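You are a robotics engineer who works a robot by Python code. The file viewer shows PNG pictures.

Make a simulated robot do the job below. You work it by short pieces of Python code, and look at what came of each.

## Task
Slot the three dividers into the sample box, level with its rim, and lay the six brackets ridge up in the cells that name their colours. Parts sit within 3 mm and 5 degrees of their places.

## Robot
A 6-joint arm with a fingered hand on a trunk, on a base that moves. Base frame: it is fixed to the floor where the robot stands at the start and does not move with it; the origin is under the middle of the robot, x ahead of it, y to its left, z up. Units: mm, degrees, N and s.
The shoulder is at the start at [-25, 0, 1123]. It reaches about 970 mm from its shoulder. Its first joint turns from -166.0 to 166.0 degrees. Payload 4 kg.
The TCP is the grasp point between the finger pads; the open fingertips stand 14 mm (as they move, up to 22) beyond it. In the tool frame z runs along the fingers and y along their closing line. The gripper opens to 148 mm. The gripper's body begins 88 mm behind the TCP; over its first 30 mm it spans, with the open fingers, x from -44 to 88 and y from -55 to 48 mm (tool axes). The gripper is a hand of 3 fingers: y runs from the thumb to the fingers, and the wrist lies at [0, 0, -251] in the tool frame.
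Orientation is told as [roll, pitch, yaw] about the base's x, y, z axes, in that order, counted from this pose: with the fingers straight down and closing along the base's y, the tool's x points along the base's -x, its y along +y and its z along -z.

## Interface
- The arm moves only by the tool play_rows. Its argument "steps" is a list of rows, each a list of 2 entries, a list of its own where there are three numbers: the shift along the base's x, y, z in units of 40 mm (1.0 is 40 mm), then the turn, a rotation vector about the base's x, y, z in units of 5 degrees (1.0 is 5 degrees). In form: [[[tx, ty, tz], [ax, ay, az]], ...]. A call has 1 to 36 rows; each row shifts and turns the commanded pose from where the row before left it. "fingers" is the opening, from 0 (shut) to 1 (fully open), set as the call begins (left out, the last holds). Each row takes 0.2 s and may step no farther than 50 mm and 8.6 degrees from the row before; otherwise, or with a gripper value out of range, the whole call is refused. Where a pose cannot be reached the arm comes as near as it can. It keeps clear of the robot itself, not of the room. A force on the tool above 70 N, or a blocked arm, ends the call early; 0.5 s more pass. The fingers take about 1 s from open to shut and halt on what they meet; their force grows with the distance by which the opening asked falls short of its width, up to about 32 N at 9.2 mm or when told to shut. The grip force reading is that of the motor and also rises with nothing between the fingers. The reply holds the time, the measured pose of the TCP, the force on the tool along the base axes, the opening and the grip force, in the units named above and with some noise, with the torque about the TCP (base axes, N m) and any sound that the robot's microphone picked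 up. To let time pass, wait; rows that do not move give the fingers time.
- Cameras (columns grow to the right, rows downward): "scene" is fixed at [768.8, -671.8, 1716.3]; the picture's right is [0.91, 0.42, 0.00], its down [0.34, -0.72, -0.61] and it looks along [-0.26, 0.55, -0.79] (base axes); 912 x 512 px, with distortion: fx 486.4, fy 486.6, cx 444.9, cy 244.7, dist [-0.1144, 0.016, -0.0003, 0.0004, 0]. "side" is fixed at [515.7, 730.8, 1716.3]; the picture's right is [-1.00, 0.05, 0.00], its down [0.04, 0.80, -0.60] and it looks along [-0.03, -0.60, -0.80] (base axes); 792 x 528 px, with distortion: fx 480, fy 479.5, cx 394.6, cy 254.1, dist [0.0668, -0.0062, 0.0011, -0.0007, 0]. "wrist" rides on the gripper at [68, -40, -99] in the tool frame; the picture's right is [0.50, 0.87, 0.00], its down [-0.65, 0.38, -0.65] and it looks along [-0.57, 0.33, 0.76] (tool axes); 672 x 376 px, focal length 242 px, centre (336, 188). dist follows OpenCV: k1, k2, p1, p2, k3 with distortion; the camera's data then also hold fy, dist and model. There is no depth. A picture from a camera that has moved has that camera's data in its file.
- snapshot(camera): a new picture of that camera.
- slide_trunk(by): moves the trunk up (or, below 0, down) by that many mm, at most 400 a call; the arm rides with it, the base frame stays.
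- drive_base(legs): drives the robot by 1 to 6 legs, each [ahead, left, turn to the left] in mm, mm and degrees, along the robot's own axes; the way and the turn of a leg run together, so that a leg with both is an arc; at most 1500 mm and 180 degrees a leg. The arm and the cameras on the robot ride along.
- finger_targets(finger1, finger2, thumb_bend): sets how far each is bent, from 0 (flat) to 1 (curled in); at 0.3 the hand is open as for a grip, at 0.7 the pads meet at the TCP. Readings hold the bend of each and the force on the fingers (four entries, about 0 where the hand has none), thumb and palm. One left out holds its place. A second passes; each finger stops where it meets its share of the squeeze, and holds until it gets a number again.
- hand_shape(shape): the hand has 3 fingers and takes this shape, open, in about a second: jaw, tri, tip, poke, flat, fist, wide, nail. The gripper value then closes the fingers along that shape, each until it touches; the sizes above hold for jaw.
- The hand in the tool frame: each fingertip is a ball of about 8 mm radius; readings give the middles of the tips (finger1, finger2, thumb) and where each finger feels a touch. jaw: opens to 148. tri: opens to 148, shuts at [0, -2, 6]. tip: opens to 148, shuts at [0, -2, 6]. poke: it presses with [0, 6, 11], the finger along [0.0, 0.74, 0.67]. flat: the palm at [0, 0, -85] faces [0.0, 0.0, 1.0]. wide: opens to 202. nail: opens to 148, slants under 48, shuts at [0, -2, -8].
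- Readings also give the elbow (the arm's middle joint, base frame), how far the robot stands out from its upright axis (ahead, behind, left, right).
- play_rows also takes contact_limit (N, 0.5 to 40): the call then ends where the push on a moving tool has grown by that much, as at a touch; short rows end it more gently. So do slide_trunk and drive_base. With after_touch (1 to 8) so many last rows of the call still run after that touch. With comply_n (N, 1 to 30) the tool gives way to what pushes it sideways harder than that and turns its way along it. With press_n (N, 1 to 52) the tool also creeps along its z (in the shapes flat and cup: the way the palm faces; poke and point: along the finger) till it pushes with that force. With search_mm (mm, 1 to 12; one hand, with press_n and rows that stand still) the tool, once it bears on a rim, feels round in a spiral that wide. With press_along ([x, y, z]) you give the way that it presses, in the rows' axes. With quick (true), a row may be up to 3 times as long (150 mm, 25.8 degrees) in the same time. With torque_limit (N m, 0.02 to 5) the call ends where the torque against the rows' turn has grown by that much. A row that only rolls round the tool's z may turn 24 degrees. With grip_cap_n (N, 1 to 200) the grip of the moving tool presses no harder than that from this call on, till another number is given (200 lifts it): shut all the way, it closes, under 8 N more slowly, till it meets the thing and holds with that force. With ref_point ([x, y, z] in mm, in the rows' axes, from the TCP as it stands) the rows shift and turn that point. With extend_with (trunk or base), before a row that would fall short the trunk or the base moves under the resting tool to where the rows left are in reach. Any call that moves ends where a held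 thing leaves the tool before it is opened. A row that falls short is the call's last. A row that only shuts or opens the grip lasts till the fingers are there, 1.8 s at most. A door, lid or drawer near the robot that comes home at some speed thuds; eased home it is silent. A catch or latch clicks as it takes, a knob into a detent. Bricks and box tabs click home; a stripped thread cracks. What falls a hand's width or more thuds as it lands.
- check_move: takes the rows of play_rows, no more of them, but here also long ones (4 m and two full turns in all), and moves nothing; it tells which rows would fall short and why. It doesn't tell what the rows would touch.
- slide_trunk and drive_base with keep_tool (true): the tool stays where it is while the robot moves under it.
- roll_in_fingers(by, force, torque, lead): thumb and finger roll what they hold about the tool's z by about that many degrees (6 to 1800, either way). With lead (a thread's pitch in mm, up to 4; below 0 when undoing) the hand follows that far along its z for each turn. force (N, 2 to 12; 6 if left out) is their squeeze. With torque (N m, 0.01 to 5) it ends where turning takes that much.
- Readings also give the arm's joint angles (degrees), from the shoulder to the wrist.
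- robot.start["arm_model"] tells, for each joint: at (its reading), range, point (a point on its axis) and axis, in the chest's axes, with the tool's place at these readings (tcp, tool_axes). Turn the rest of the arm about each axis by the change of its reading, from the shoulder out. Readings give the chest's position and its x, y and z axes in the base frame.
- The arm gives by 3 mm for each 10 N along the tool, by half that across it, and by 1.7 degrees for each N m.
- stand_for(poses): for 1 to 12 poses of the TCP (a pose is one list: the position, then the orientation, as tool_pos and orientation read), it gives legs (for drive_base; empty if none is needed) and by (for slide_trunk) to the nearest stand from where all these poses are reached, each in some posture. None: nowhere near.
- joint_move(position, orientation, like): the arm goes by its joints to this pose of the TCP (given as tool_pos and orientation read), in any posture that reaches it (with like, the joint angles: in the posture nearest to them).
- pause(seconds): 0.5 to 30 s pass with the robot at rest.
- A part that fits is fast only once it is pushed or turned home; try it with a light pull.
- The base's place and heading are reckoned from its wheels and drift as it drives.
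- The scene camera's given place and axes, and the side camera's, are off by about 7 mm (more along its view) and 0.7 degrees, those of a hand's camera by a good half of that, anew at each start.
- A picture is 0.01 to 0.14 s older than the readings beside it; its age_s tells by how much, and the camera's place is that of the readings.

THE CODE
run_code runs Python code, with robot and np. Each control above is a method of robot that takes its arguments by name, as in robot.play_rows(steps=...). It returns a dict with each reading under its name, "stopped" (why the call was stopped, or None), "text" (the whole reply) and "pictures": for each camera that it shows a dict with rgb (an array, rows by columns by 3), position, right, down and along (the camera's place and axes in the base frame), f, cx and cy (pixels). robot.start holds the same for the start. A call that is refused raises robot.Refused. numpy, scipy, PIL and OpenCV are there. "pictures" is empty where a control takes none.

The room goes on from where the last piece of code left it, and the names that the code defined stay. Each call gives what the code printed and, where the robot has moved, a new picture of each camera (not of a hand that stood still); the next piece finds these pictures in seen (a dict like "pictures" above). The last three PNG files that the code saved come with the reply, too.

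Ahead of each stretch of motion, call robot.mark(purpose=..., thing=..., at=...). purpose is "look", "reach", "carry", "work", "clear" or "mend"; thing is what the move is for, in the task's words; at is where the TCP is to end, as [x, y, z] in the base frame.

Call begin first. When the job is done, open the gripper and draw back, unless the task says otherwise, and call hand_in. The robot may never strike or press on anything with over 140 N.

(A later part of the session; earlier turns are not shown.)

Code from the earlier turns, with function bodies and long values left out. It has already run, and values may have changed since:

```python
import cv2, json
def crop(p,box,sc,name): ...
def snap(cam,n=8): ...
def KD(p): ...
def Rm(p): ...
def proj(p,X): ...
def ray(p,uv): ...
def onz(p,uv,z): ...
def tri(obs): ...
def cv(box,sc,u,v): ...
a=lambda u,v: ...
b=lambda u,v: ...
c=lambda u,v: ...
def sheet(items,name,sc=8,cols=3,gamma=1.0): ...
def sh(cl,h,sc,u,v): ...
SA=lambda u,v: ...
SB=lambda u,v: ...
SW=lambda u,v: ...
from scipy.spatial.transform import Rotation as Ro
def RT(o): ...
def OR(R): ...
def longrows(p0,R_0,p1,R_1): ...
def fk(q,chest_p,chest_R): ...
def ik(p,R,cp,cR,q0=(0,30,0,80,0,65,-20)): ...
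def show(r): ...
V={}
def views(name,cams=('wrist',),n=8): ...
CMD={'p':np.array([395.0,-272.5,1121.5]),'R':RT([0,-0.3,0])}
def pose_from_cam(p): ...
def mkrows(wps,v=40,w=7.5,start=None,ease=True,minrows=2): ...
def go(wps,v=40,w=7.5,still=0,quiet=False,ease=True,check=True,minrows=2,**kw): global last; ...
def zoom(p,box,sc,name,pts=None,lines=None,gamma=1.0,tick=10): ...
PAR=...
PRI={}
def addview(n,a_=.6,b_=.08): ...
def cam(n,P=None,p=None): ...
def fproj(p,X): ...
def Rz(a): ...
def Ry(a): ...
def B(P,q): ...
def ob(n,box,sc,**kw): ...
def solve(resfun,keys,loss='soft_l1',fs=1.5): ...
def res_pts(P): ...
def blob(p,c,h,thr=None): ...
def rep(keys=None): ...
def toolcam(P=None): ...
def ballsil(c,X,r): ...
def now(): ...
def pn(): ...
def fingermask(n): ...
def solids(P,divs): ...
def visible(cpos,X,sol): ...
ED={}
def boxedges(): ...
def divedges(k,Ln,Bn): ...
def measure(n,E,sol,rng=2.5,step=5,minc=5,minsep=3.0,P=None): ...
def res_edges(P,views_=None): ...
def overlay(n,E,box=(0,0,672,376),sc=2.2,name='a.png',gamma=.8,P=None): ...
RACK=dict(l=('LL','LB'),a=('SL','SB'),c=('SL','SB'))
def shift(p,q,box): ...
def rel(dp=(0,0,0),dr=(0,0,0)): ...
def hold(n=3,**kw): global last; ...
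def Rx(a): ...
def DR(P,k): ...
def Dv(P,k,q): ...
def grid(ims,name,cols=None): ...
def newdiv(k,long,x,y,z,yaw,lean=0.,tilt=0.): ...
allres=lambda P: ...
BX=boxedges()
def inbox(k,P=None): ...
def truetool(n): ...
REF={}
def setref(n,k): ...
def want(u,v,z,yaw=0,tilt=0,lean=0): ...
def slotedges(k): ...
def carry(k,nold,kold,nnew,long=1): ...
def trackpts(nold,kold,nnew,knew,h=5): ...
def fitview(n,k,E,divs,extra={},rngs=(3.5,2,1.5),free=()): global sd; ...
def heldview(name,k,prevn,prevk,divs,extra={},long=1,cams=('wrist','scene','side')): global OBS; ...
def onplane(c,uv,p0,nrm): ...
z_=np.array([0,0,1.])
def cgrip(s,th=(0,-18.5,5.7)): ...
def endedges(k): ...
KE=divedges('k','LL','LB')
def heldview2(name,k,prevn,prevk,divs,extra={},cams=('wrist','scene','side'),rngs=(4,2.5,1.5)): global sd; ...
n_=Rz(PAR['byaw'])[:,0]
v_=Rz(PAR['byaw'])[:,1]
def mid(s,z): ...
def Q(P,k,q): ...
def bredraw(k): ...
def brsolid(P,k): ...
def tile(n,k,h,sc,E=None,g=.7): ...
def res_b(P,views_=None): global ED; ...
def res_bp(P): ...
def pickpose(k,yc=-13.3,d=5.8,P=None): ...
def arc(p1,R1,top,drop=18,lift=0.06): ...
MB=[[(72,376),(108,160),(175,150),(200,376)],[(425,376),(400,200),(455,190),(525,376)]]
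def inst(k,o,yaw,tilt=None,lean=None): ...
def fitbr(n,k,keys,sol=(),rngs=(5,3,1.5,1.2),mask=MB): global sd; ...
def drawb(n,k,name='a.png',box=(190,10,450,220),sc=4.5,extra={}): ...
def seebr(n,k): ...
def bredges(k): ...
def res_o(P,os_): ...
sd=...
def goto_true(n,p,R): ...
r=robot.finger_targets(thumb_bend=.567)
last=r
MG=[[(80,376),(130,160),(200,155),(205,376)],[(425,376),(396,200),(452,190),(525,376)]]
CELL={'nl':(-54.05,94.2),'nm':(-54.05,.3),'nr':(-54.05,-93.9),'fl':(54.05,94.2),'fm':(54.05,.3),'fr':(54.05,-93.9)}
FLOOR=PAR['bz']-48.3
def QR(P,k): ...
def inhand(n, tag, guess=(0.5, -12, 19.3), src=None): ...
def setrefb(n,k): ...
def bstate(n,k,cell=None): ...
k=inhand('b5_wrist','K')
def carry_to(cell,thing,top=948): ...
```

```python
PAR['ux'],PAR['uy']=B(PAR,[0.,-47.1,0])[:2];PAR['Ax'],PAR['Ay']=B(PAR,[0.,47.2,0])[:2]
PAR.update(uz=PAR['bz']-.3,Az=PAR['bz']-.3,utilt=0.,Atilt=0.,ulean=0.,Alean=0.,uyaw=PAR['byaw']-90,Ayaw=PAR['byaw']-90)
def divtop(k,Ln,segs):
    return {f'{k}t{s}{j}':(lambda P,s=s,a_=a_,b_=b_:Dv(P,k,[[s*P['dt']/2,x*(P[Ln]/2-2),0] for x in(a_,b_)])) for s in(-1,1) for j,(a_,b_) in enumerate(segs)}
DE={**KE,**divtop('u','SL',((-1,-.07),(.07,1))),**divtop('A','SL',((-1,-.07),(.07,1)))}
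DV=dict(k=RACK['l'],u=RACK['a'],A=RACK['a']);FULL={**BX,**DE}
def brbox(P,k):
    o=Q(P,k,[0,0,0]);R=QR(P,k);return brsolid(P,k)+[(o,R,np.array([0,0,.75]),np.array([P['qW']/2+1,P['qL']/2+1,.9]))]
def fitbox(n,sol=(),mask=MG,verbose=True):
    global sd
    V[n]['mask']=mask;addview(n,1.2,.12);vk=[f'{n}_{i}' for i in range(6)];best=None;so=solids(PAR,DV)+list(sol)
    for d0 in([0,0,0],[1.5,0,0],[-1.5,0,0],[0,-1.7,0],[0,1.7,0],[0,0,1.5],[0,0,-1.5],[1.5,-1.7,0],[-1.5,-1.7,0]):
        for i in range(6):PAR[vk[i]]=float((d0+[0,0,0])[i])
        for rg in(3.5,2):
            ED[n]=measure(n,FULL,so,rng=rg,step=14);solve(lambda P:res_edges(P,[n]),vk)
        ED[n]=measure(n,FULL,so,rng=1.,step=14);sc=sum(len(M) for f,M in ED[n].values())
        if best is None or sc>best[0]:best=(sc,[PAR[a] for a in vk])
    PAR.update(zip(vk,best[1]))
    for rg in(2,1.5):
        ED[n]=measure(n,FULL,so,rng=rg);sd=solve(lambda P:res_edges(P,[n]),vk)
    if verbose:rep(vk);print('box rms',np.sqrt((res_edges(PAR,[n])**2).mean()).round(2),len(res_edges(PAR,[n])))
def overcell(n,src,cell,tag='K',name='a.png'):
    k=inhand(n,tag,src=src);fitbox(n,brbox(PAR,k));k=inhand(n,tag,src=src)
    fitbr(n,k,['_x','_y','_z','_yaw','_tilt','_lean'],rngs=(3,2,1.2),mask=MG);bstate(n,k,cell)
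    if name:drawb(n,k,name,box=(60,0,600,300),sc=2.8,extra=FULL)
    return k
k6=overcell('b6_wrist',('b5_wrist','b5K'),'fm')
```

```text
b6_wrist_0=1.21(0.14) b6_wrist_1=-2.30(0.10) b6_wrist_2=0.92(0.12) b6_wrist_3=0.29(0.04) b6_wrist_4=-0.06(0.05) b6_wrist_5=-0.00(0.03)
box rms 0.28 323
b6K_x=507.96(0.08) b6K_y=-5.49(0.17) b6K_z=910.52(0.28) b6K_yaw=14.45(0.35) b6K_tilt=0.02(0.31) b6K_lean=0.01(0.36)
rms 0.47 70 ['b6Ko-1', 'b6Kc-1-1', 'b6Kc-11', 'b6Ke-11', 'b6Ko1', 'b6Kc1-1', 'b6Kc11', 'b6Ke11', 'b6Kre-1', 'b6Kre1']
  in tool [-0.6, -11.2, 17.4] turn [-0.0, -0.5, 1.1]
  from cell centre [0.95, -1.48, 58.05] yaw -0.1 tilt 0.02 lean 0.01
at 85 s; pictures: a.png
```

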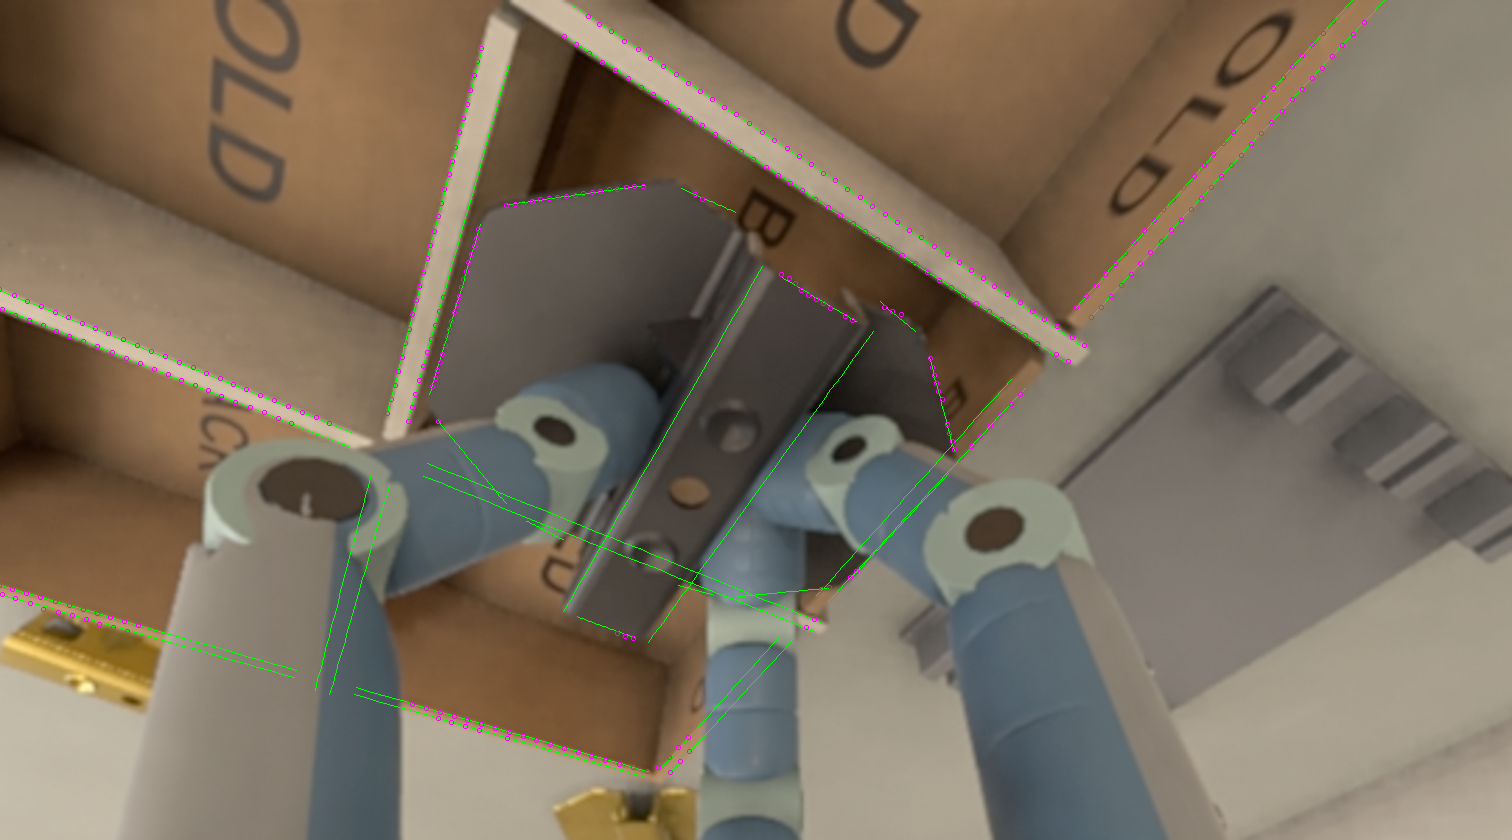

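```python
def lower(n,k,cell,du=-.5,dv=0.):
    setrefb(n,k);u,v=CELL[cell]
    go([want(u+du,v+dv,0),want(u+du,v+dv,-40),want(u+du,v+dv,-51)],v=5,w=1,ease=False,contact_limit=3.5);pn()
lower('b6_wrist',k6,'fm',dv=.9)
views('b7',('wrist',),6);k7=overcell('b7_wrist',('b6_wrist',k6),'fm')
```

```text
{'time_s': 88.1, 'stopped': "stopped in row 13: the force on the tool changed by as much as was asked; the commanded pose now lies on the row's line, as far along as the tool got", 'tool_pos': [516.6, 0.1, 870.7], 'orientation': [-0.1, 0.1, -74.5], 'contact_force': [1.1, -0.2, 0.0], 'ft_torque': [0.0, 0.03, 0.02], 'grip_width': 19.6, 'finger_force': 17.9, 'finger forces': [0.0, 0.0, 0.0, 0.0, 17.3, 0.0], 'fingertips': [[4.6, 3.7, 5.3], [-4.7, 3.6, 4.6], [-0.3, -25.4, 6.0]], 'joint angles': [1.4, 27.7, 0.0, 115.9, 0.5, 29.0, -17.3], 'robot x, y, heading': [96.4, 9.5, 0.0], 'chest position': [39.7, 9.4, 1127.2]}
  extra {'touch': [None, None, [0.2, -22.1, 5.6]], "joints allow a turn about the tool's z of": [190.0, -150.0], 'stopped in row 13': "the force on the tool changed by as much as was asked; the commanded pose now lies on the row's line, as far along as the tool got"}
  cmd [516.6   0.1 870.7] [ -0.1   0.1 -74.5]
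now [516.8   0.  871.4] [-0.24, 0.01, -74.55] cmd [516.6   0.1 870.7] [-0.1, 0.1, -74.5]
b7_wrist_0=0.17(0.08) b7_wrist_1=-1.40(0.06) b7_wrist_2=-0.11(0.05) b7_wrist_3=0.21(0.02) b7_wrist_4=-0.07(0.04) b7_wrist_5=0.07(0.04)
box rms 0.52 405
b7K_x=506.23(0.30) b7K_y=-4.27(0.25) b7K_z=854.77(0.37) b7K_yaw=13.85(0.61) b7K_tilt=0.17(0.28) b7K_lean=1.30(0.46)
rms 0.72 34 ['b7Kc-1-1', 'b7Ke-1-1', 'b7Kc-11', 'b7Ko1', 'b7Kc1-1', 'b7Kc11', 'b7Kre-1', 'b7Kre1']
  in tool [-0.3, -11.4, 16.4] turn [1.2, -0.0, 1.7]
  from cell centre [-0.42, 0.13, 2.31] yaw -0.69 tilt 0.17 lean 1.3
at 88 s; pictures: scene, wrist, side, a.png
```

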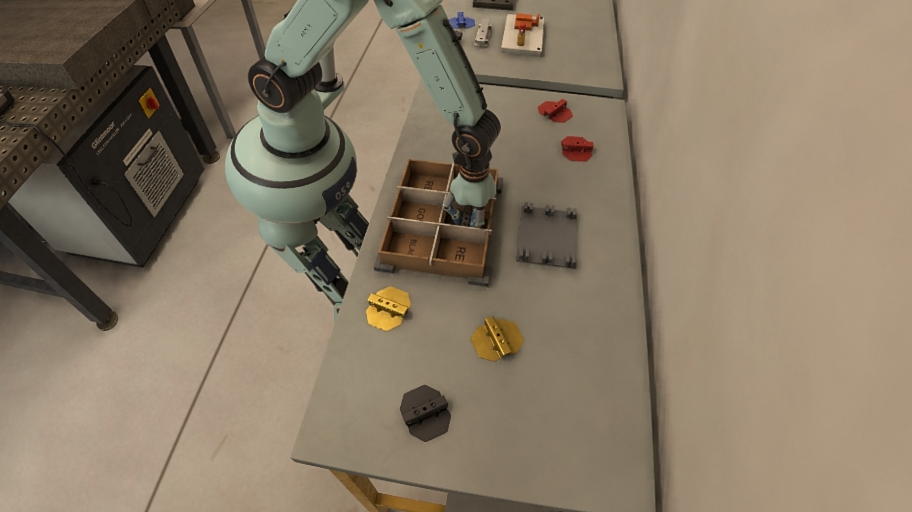

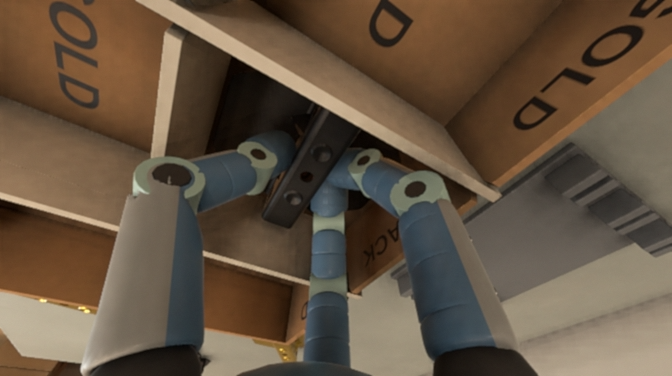

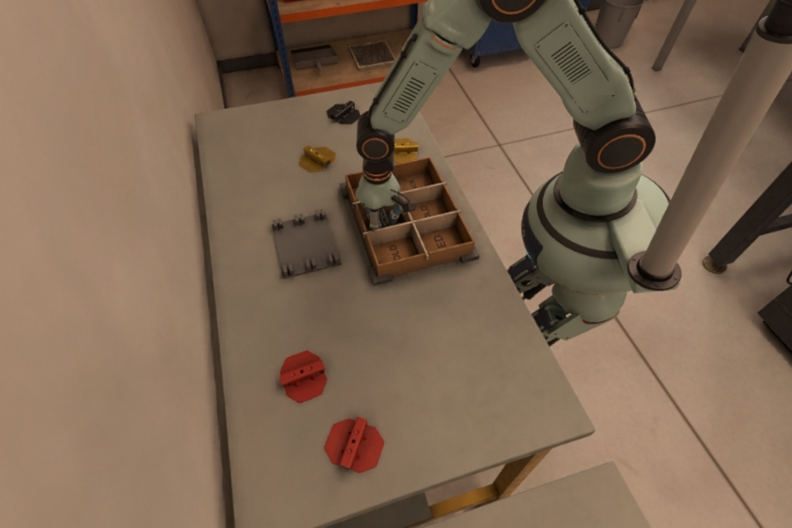

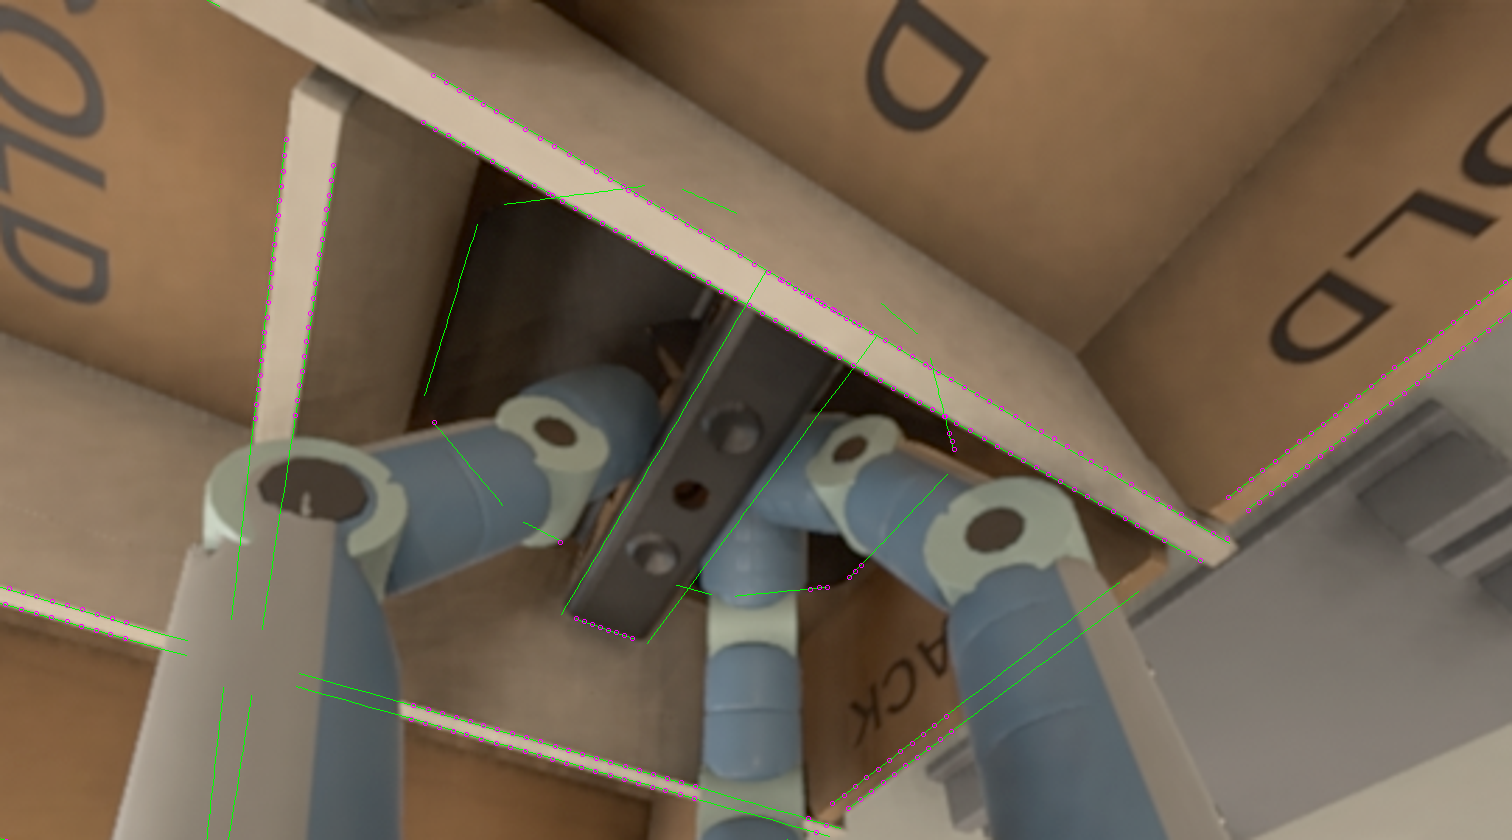

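```python
def release(thing):
    global last
    robot.mark(purpose='clear',thing=thing,at=(CMD['p']+z_*55).round().tolist())
    r=robot.finger_targets(thumb_bend=.567);last=r;show(r);print(r['bend'])
def to_bracket(k,thing,tag,OFF=np.array([3.5,-1.,0.]),top=940):
    g,Rg=pickpose(k,yc=-14.5)
    y_=CMD['R'][:,1];p0=CMD['p'].copy()
    go([(p0+y_*2+z_*7,CMD['R']),(p0+y_*2+z_*50,CMD['R'])],v=16,ease=False,quiet=True);print('up',last['stopped'],last['contact_force'],last['fingertips'])
    robot.mark(purpose='reach',thing=thing,at=g.round().tolist())
    h=g+z_*22-OFF;m=arc(h,Rg,0)
    go([m(.1,top-3),m(.5,top),m(.92,912),(h,Rg)],v=36,w=7.5,still=2);pn()
    views(tag,('wrist',),6);kk=seebr(tag+'_wrist',k);drawb(tag+'_wrist',kk);return kk
release('black bracket')
views('b8',('wrist',),6);zoom(V['b8_wrist'],(100,40,560,300),2.5,'b.png',gamma=.6)
if max(last['finger forces'])<6: kk=to_bracket('red2','red bracket','b9')
```

```text
{'time_s': 89.3, 'stopped': None, 'tool_pos': [517.1, -0.4, 872.8], 'orientation': [-0.2, 0.1, -74.5], 'contact_force': [3.1, 0.3, 3.2], 'ft_torque': [-0.09, 0.16, 0.0], 'grip_width': 17.3, 'finger_force': 5.0, 'finger forces': [0.0, 0.0, 0.1, 0.1, 10.8, 0.1], 'fingertips': [[5.0, -1.5, 2.8], [-4.1, -1.8, 3.2], [0.1, -34.2, 7.2]], 'joint angles': [1.4, 27.6, 0.0, 115.6, 0.4, 29.3, -17.2], 'robot x, y, heading': [96.4, 9.5, 0.0], 'chest position': [39.8, 9.4, 1127.3]}
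  extra {'mean force': [3.1, 0.73, 0.46], 'touch': [None, None, [0.1, -32.9, 11.1]]}
[0.73, 0.72, 0.57]
at 89 s; pictures: scene, wrist, side, b.png
```

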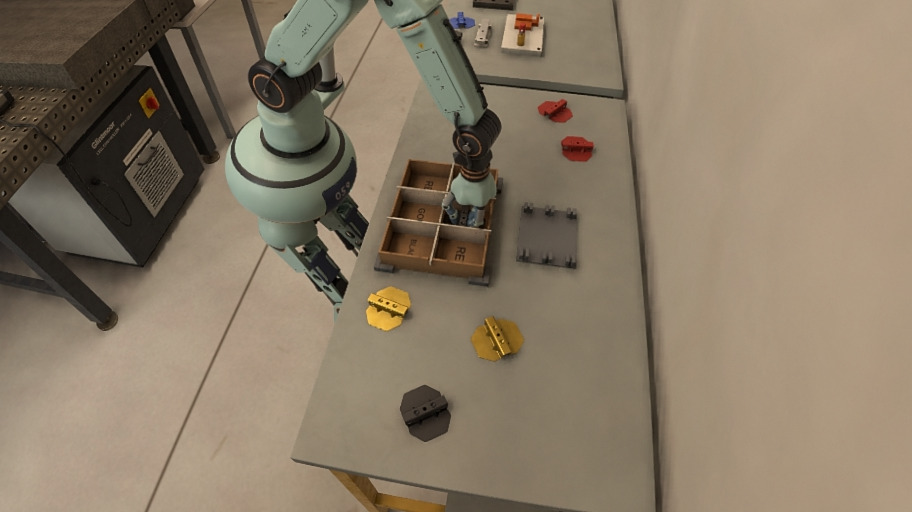

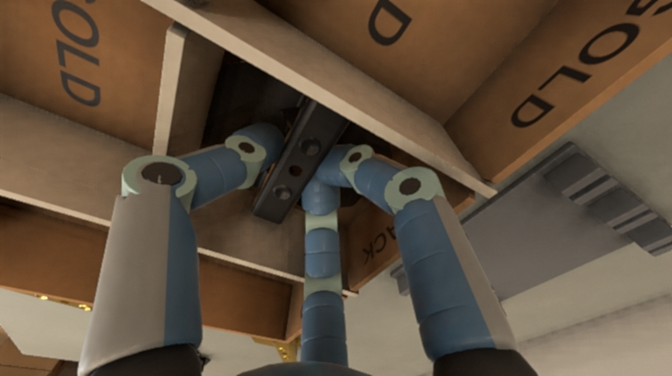

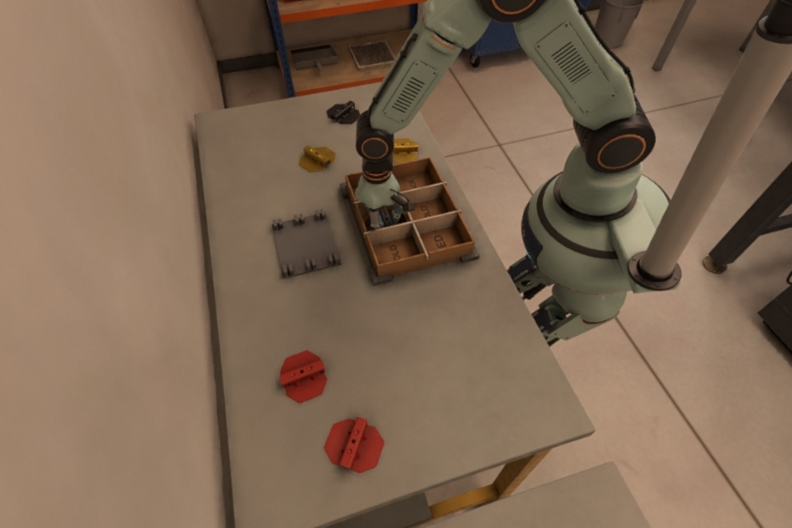

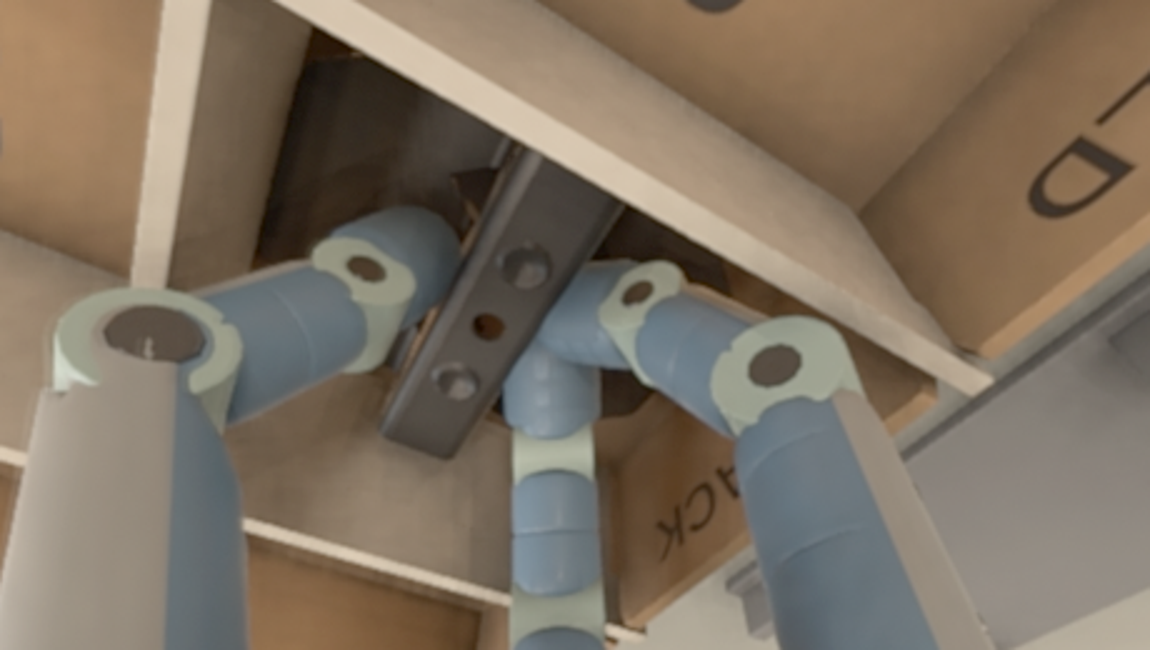

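```python
robot.mark(purpose='mend',thing='black bracket',at=CMD['p'].round().tolist())
hold(2,fingers=0);print(last['bend']);pn()
views('b9',('wrist',),8)
def holepos(n,uv,z): return onz(cam(n),[uv],z)[0]
grid([zoom(V[n],(200,50,420,250),3.5,None,gamma=.5) for n in('b7_wrist','b9_wrist')],'b.png')
```

```text
{'time_s': 90.0, 'stopped': None, 'tool_pos': [514.7, -1.5, 871.1], 'orientation': [0.0, 0.2, -74.4], 'contact_force': [-0.4, 1.0, 0.4], 'ft_torque': [0.02, 0.07, -0.04], 'grip_width': 20.9, 'finger_force': 18.1, 'finger forces': [0.1, 0.0, 0.0, 0.0, 16.4, 0.1], 'fingertips': [[5.8, 2.1, 3.9], [-4.5, 0.9, 4.9], [-0.1, -28.8, 6.4]], 'joint angles': [1.5, 27.6, 0.0, 116.1, 0.8, 28.7, -17.6], 'robot x, y, heading': [96.4, 9.5, 0.0], 'chest position': [39.5, 9.3, 1127.2]}
  extra {'mean force': [-0.03, -0.31, 1.9], 'touch': [None, None, [0.1, -23.9, 5.5]], "joints allow a turn about the tool's z of": [190.0, -150.0]}
[0.71, 0.71, 0.58]
now [516.4   0.4 870.9] [0.05, 0.14, -74.44] cmd [516.6   0.1 870.7] [-0.1, 0.1, -74.5]
at 90 s; pictures: scene, wrist, side, b.png
```

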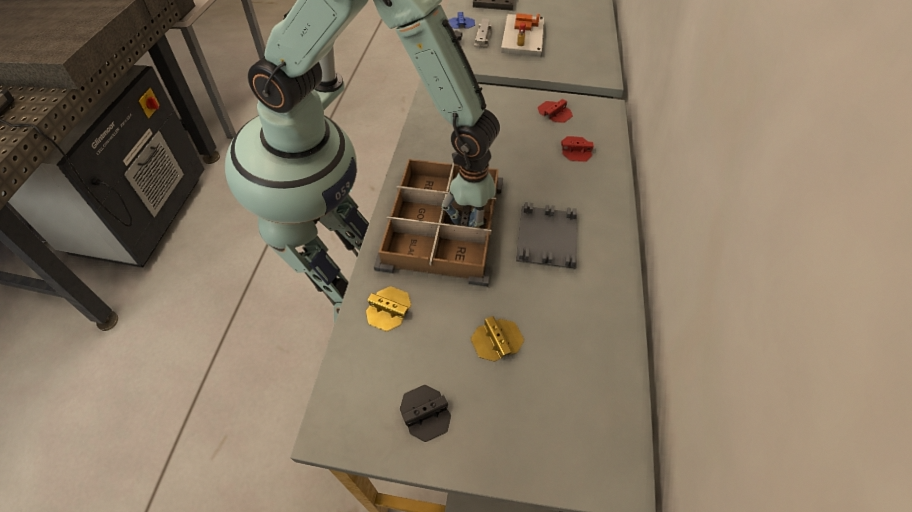

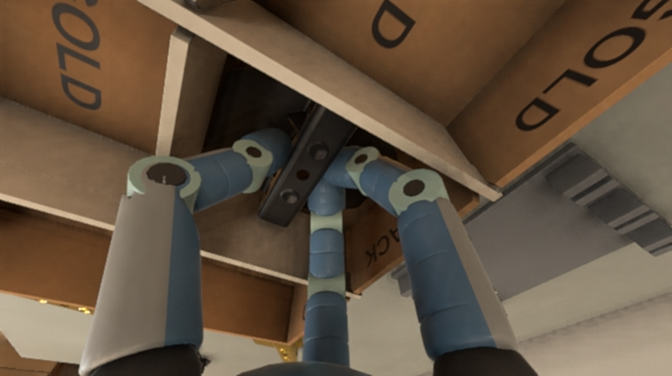

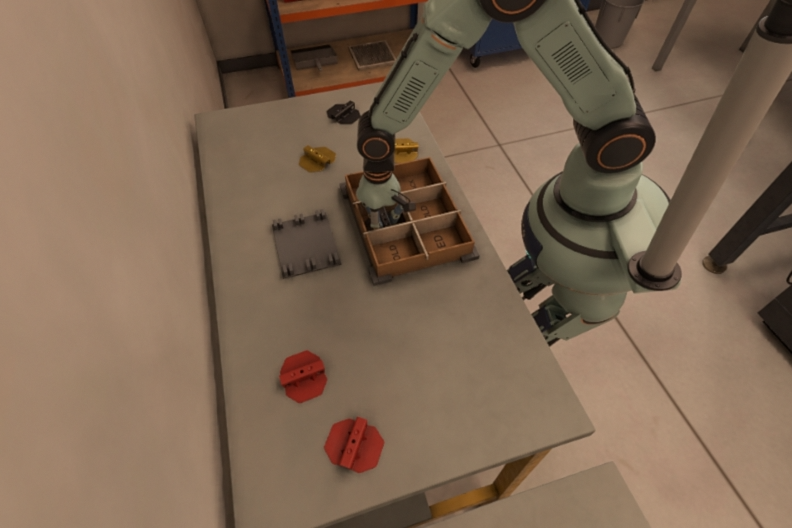

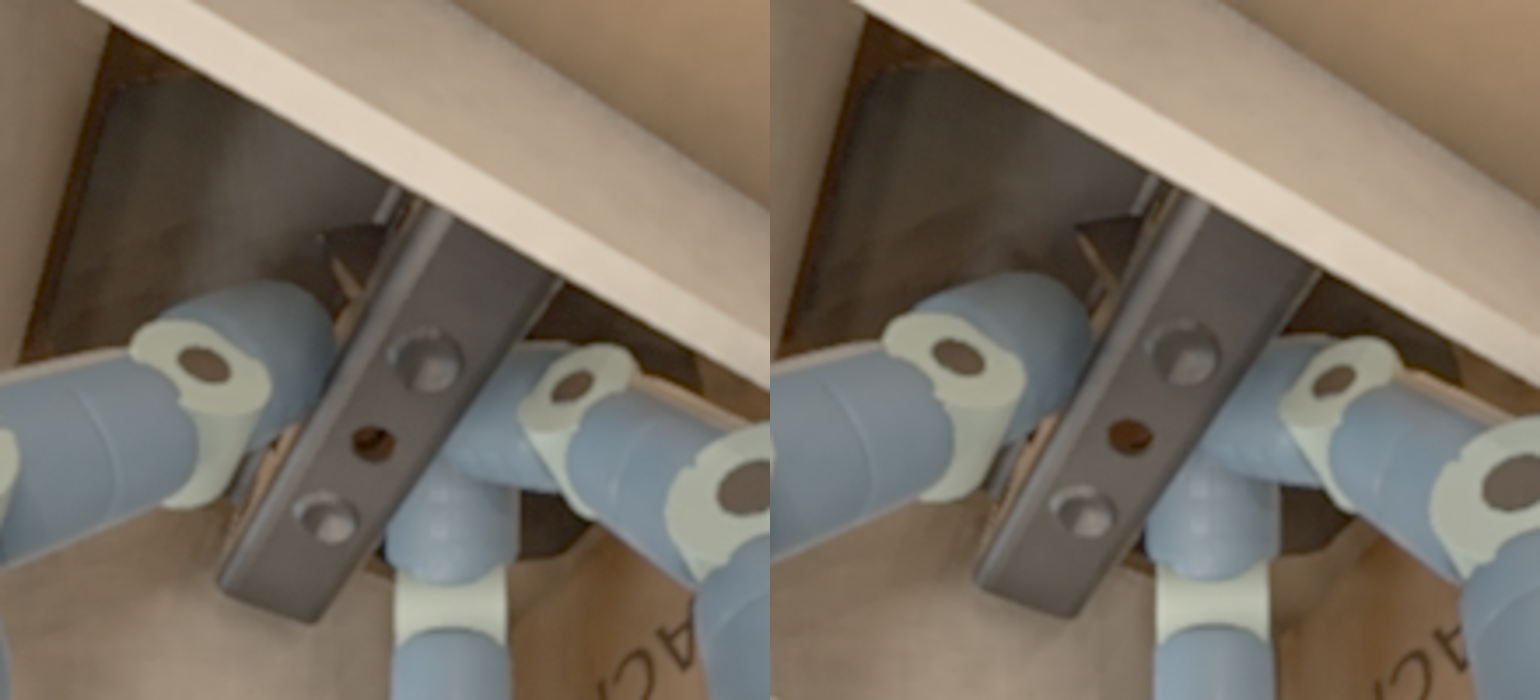

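```python
def cellpos(n,uv,cell=None):
    X=onz(cam(n),[uv],FLOOR+PAR['rh'])[0];c=(X-B(PAR,[0,0,0]))@Rz(PAR['byaw'])
    cell=cell or min(CELL,key=lambda q:np.hypot(*(c[:2]-CELL[q])));return cell,(c[:2]-CELL[cell]).round(2).tolist()
fitbox('b9_wrist');print(cellpos('b7_wrist',cv((200,50),3.5,374,443)),cellpos('b9_wrist',cv((200-220,50),3.5,1131,436)))
for n,o_,pts in(('b7_wrist',200,[(427,362),(327,516)]),('b9_wrist',-20,[(1184,353),(1082,510)])):
    X=onz(cam(n),[cv((o_,50),3.5,*q) for q in pts],FLOOR+PAR['rh']);d=X[0]-X[1];print(np.linalg.norm(d),np.degrees(np.arctan2(d[1],d[0]))-90-PAR['byaw'])
overlay('b9_wrist',FULL)
```

```text
b9_wrist_0=-0.44(0.07) b9_wrist_1=-2.06(0.05) b9_wrist_2=0.50(0.05) b9_wrist_3=0.15(0.02) b9_wrist_4=-0.02(0.04) b9_wrist_5=-0.00(0.04)
box rms 0.51 397
('fm', [-0.15, -1.27]) ('fm', [-3.61, -1.22])
32.36674811898256 -0.16833089644626575
32.70232643327617 -0.7700173825315222
at 90 s; pictures: a.png
```

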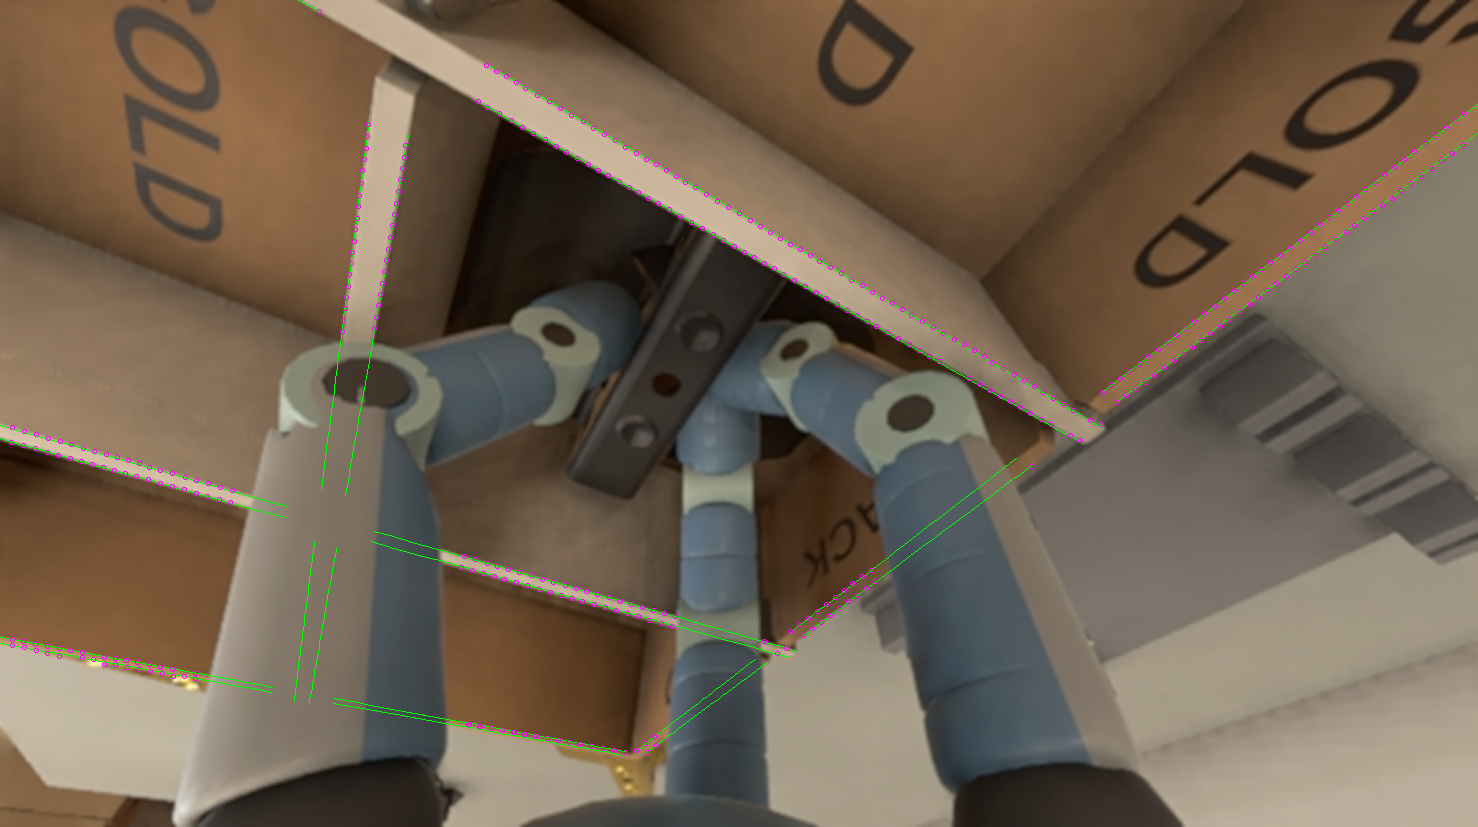

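```python
go([rel(n_*4.0+v_*.6+z_*.5)],v=1.5,still=1,ease=False,contact_limit=4);pn()
views('b10',('wrist',),6);fitbox('b10_wrist')
def findhole(n,uv0,rad=6.3):
    # centre of the dark/brown hole in the ridge, by its rim
    im=V[n]['f32'];best=None;th=np.linspace(0,2*np.pi,36,endpoint=False);cs_,sn_=np.cos(th),np.sin(th)
    for du in np.arange(-7,7.1,.25):
        for dv in np.arange(-7,7.1,.25):
            u,v=uv0[0]+du,uv0[1]+dv
            a_=cv2.remap(im,(u+(rad-1.3)*cs_).astype(np.float32)[None],(v+(rad*.85-1.3)*sn_).astype(np.float32)[None],cv2.INTER_LINEAR)[0]
            b_=cv2.remap(im,(u+(rad+1.3)*cs_).astype(np.float32)[None],(v+(rad*.85+1.3)*sn_).astype(np.float32)[None],cv2.INTER_LINEAR)[0]
            s=np.sqrt(np.linalg.norm(a_-b_,axis=1)).mean()
            if best is None or s>best[0]:best=(s,u,v)
    return np.array(best[1:])
uv=findhole('b10_wrist',(303,174.5));print(uv,cellpos('b10_wrist',uv))
zoom(V['b10_wrist'],(200,50,420,250),3.5,'b.png',gamma=.5,pts=[uv])
```

```text
{'time_s': 91.0, 'stopped': None, 'tool_pos': [519.0, 2.2, 871.9], 'orientation': [0.1, 0.2, -74.4], 'contact_force': [0.3, -1.3, 0.2], 'ft_torque': [0.01, -0.04, 0.01], 'grip_width': 21.1, 'finger_force': 18.0, 'finger forces': [0.0, 0.0, 0.0, 0.0, 15.9, 0.0], 'fingertips': [[5.8, 2.1, 3.9], [-4.5, 0.9, 4.9], [-0.1, -28.0, 6.4]], 'joint angles': [1.2, 27.8, 0.0, 115.5, 0.7, 28.9, -17.3], 'robot x, y, heading': [96.4, 9.5, 0.0], 'chest position': [39.7, 9.4, 1127.2]}
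  extra {'touch': [None, None, [-0.2, -24.0, 5.9]], "joints allow a turn about the tool's z of": [190.0, -150.0]}
  cmd [520.3   1.7 871.2] [ -0.1   0.1 -74.5]
now [518.9   1.8 870.1] [0.02, 0.16, -74.55] cmd [520.3   1.7 871.2] [-0.1, 0.1, -74.5]
b10_wrist_0=0.25(0.08) b10_wrist_1=-1.00(0.06) b10_wrist_2=1.07(0.05) b10_wrist_3=0.14(0.02) b10_wrist_4=-0.14(0.04) b10_wrist_5=0.12(0.04)
box rms 0.51 413
[303. 175.] ('fm', [0.78, 0.03])
at 91 s; pictures: scene, wrist, side, b.png
```

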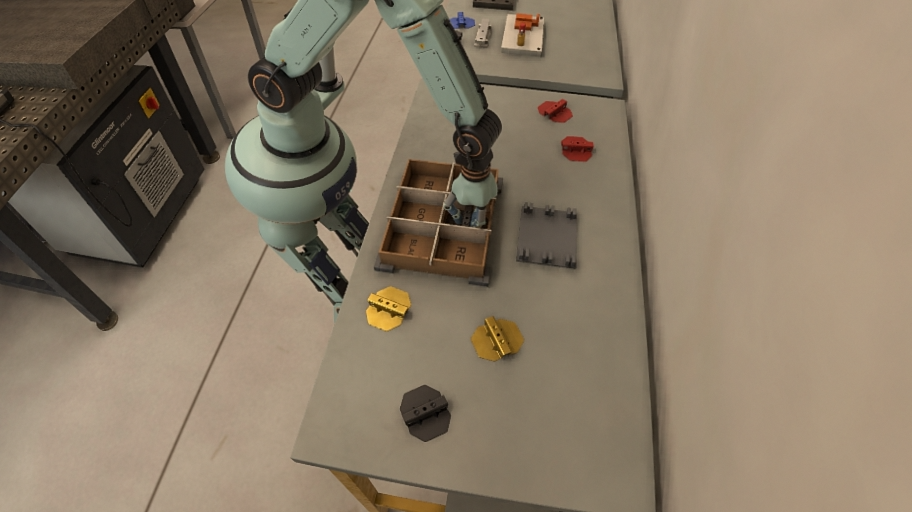

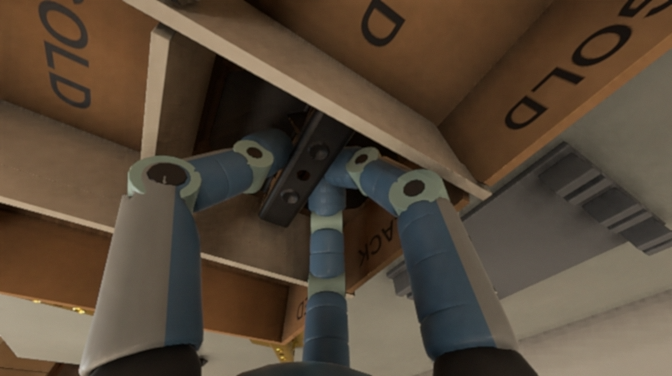

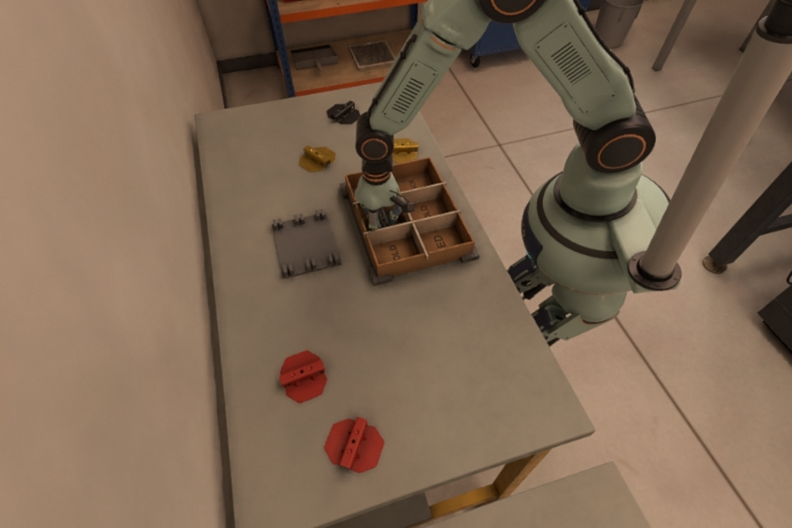

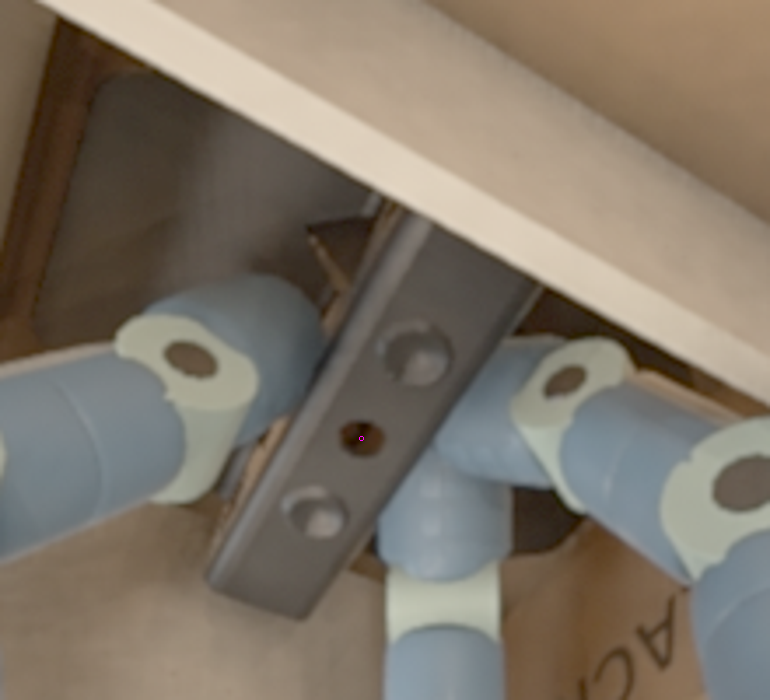

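```python
def release(thing,tag,tb=.567):
    global last
    robot.mark(purpose='clear',thing=thing,at=(CMD['p']+z_*55).round().tolist())
    r=robot.finger_targets(finger1=.69,finger2=.69,thumb_bend=tb);last=r;show(r);print(r['bend'])
    views(tag,('wrist',),6);n=tag+'_wrist';fitbox(n,mask=MB);uv=findhole(n,(304,175));print('hole',uv,cellpos(n,uv))
    zoom(V[n],(150,30,480,270),3,'b.png',gamma=.5,pts=[uv])
release('black bracket','b11',.555)
```

```text
{'time_s': 92.3, 'stopped': None, 'tool_pos': [518.9, 2.1, 872.2], 'orientation': [0.1, 0.2, -74.4], 'contact_force': [-0.3, 0.2, 0.2], 'ft_torque': [0.0, -0.03, 0.0], 'grip_width': 27.8, 'finger_force': 0.8, 'finger forces': [0.3, 0.5, 0.1, 0.0, 0.0, 0.0], 'fingertips': [[8.4, 5.3, 6.1], [-7.7, 4.2, 6.3], [0.0, -36.7, 5.7]], 'joint angles': [1.2, 27.8, 0.0, 115.6, 0.8, 28.9, -17.3], 'robot x, y, heading': [96.4, 9.5, 0.0], 'chest position': [39.6, 9.4, 1127.2]}
  extra {'mean force': [0.07, -0.2, 0.37], 'touch': [None, [-8.1, 2.3, 15.3], None]}
[0.68, 0.69, 0.54]
b11_wrist_0=1.23(0.07) b11_wrist_1=-1.09(0.05) b11_wrist_2=0.48(0.05) b11_wrist_3=0.01(0.02) b11_wrist_4=-0.07(0.04) b11_wrist_5=0.04(0.04)
box rms 0.54 407
hole [300.8 173.8] ('fm', [-0.08, -0.15])
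at 92 s; pictures: scene, wrist, side, b.png
```

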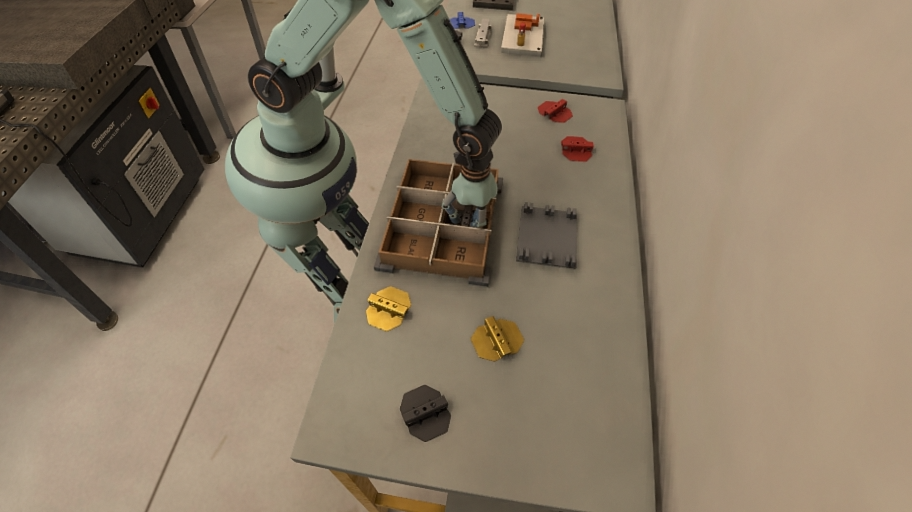

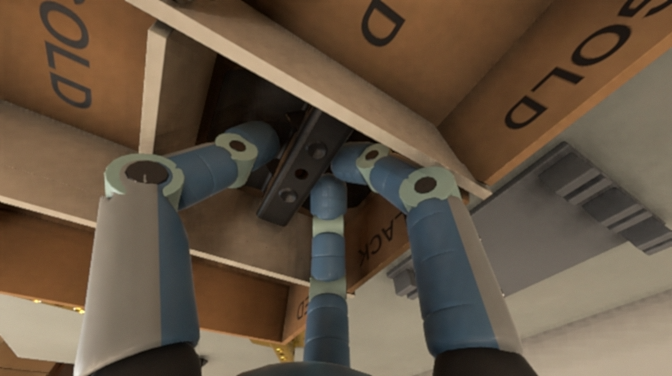

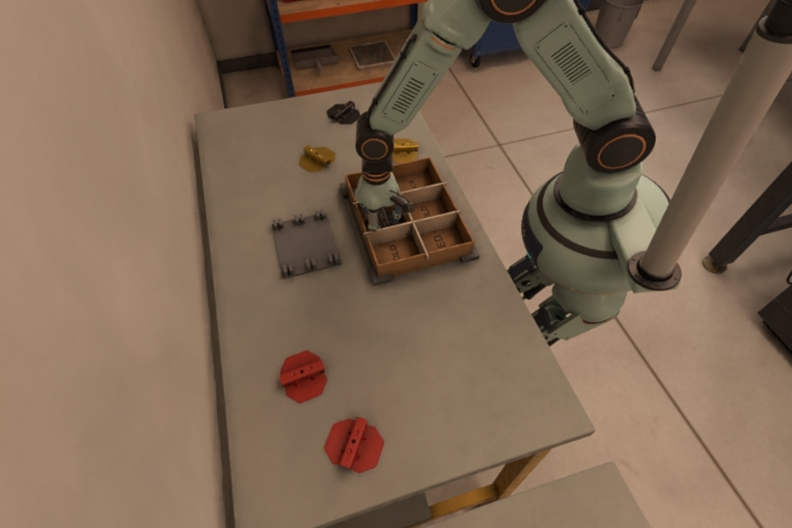

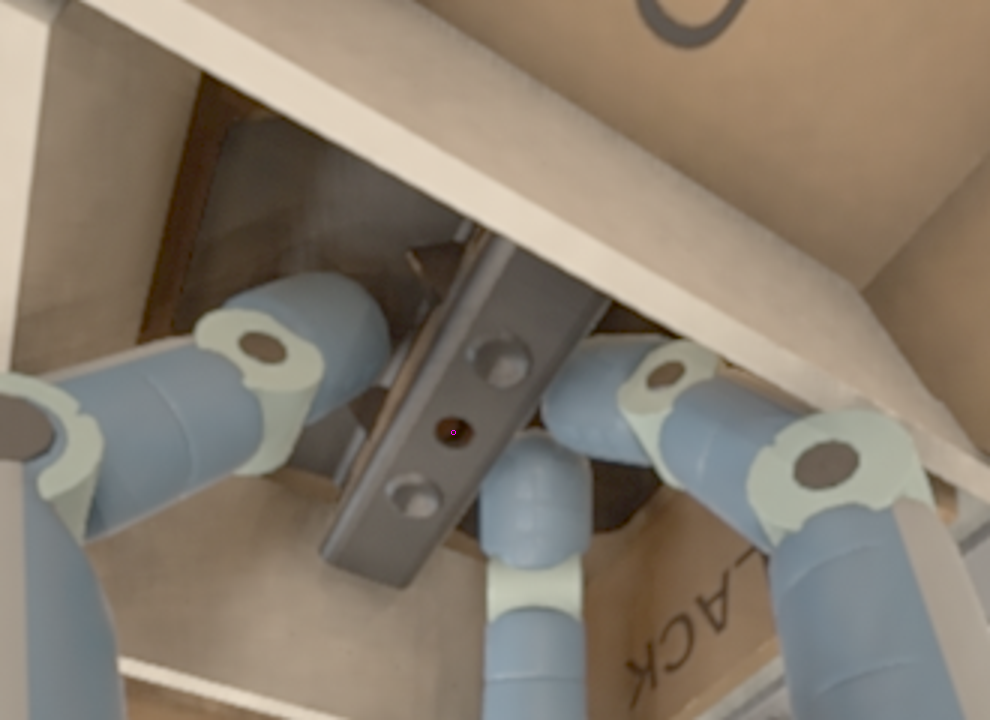

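```python
def to_bracket(k,thing,tag,OFF=np.array([3.5,-1.,0.]),top=940):
    g,Rg=pickpose(k,yc=-14.5,d=4.6)
    p0=CMD['p'].copy();robot.mark(purpose='clear',thing=thing if False else 'bracket in its cell',at=(p0+z_*52).round().tolist())
    go([(p0+z_*52,CMD['R'])],v=14,ease=False,quiet=True);print('up',last['stopped'],last['contact_force'],last['fingertips'])
    robot.mark(purpose='reach',thing=thing,at=g.round().tolist())
    h=g+z_*22-OFF;m=arc(h,Rg,0)
    go([m(.1,top-3),m(.5,top),m(.92,912),(h,Rg)],v=36,w=7.5,still=2);pn()
    views(tag,('wrist',),6);kk=seebr(tag+'_wrist',k);drawb(tag+'_wrist',kk);return kk
kk=to_bracket('red2','red bracket','b12',OFF=np.array([4.5,-1.5,0]))
```

```text
up None [-0.1, -0.4, 0.1] [[8.4, 5.3, 6.1], [-8.8, 4.5, 5.7], [0.0, -36.7, 5.7]]
{'time_s': 97.2, 'stopped': None, 'tool_pos': [583.3, 483.2, 893.3], 'orientation': [0.1, 0.2, -111.1], 'contact_force': [0.3, -0.1, 0.4], 'ft_torque': [0.03, 0.02, 0.04], 'grip_width': 27.2, 'finger_force': 0.1, 'finger forces': [0.1, 0.1, 0.0, 0.2, 0.0, 0.0], 'fingertips': [[8.4, 5.3, 6.1], [-8.8, 4.5, 5.7], [0.0, -36.7, 5.7]], 'joint angles': [-43.2, 62.3, 0.0, 42.5, -5.5, 69.6, 66.0], 'robot x, y, heading': [96.4, 9.5, 0.0], 'chest position': [39.6, 9.1, 1127.3]}
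  extra {'mean force': [0.11, -0.02, 0.08], "joints allow a turn about the tool's z of": [100.0, -230.0]}
  cmd [583.4 486.  892.4] [   0.     0.  -111.1]
now [582.8 484.3 893.9] [-0.01, 0.17, -111.15] cmd [583.4 486.  892.4] [0.0, 0.0, -111.14]
b12red2_x=571.03(0.08) b12red2_y=488.00(0.07) b12red2_z=850.88(0.23) b12red2_yaw=-21.28(0.23)
rms 0.8 69 ['b12red2o-1', 'b12red2e-1-1', 'b12red2c-11', 'b12red2e-11', 'b12red2o1', 'b12red2c11', 'b12red2e11', 'b12red2re-1', 'b12red2re1']
ridge top centre in tool [ -0.9 -12.3  23.2]
at 97 s; pictures: scene, wrist, side, a.png
```

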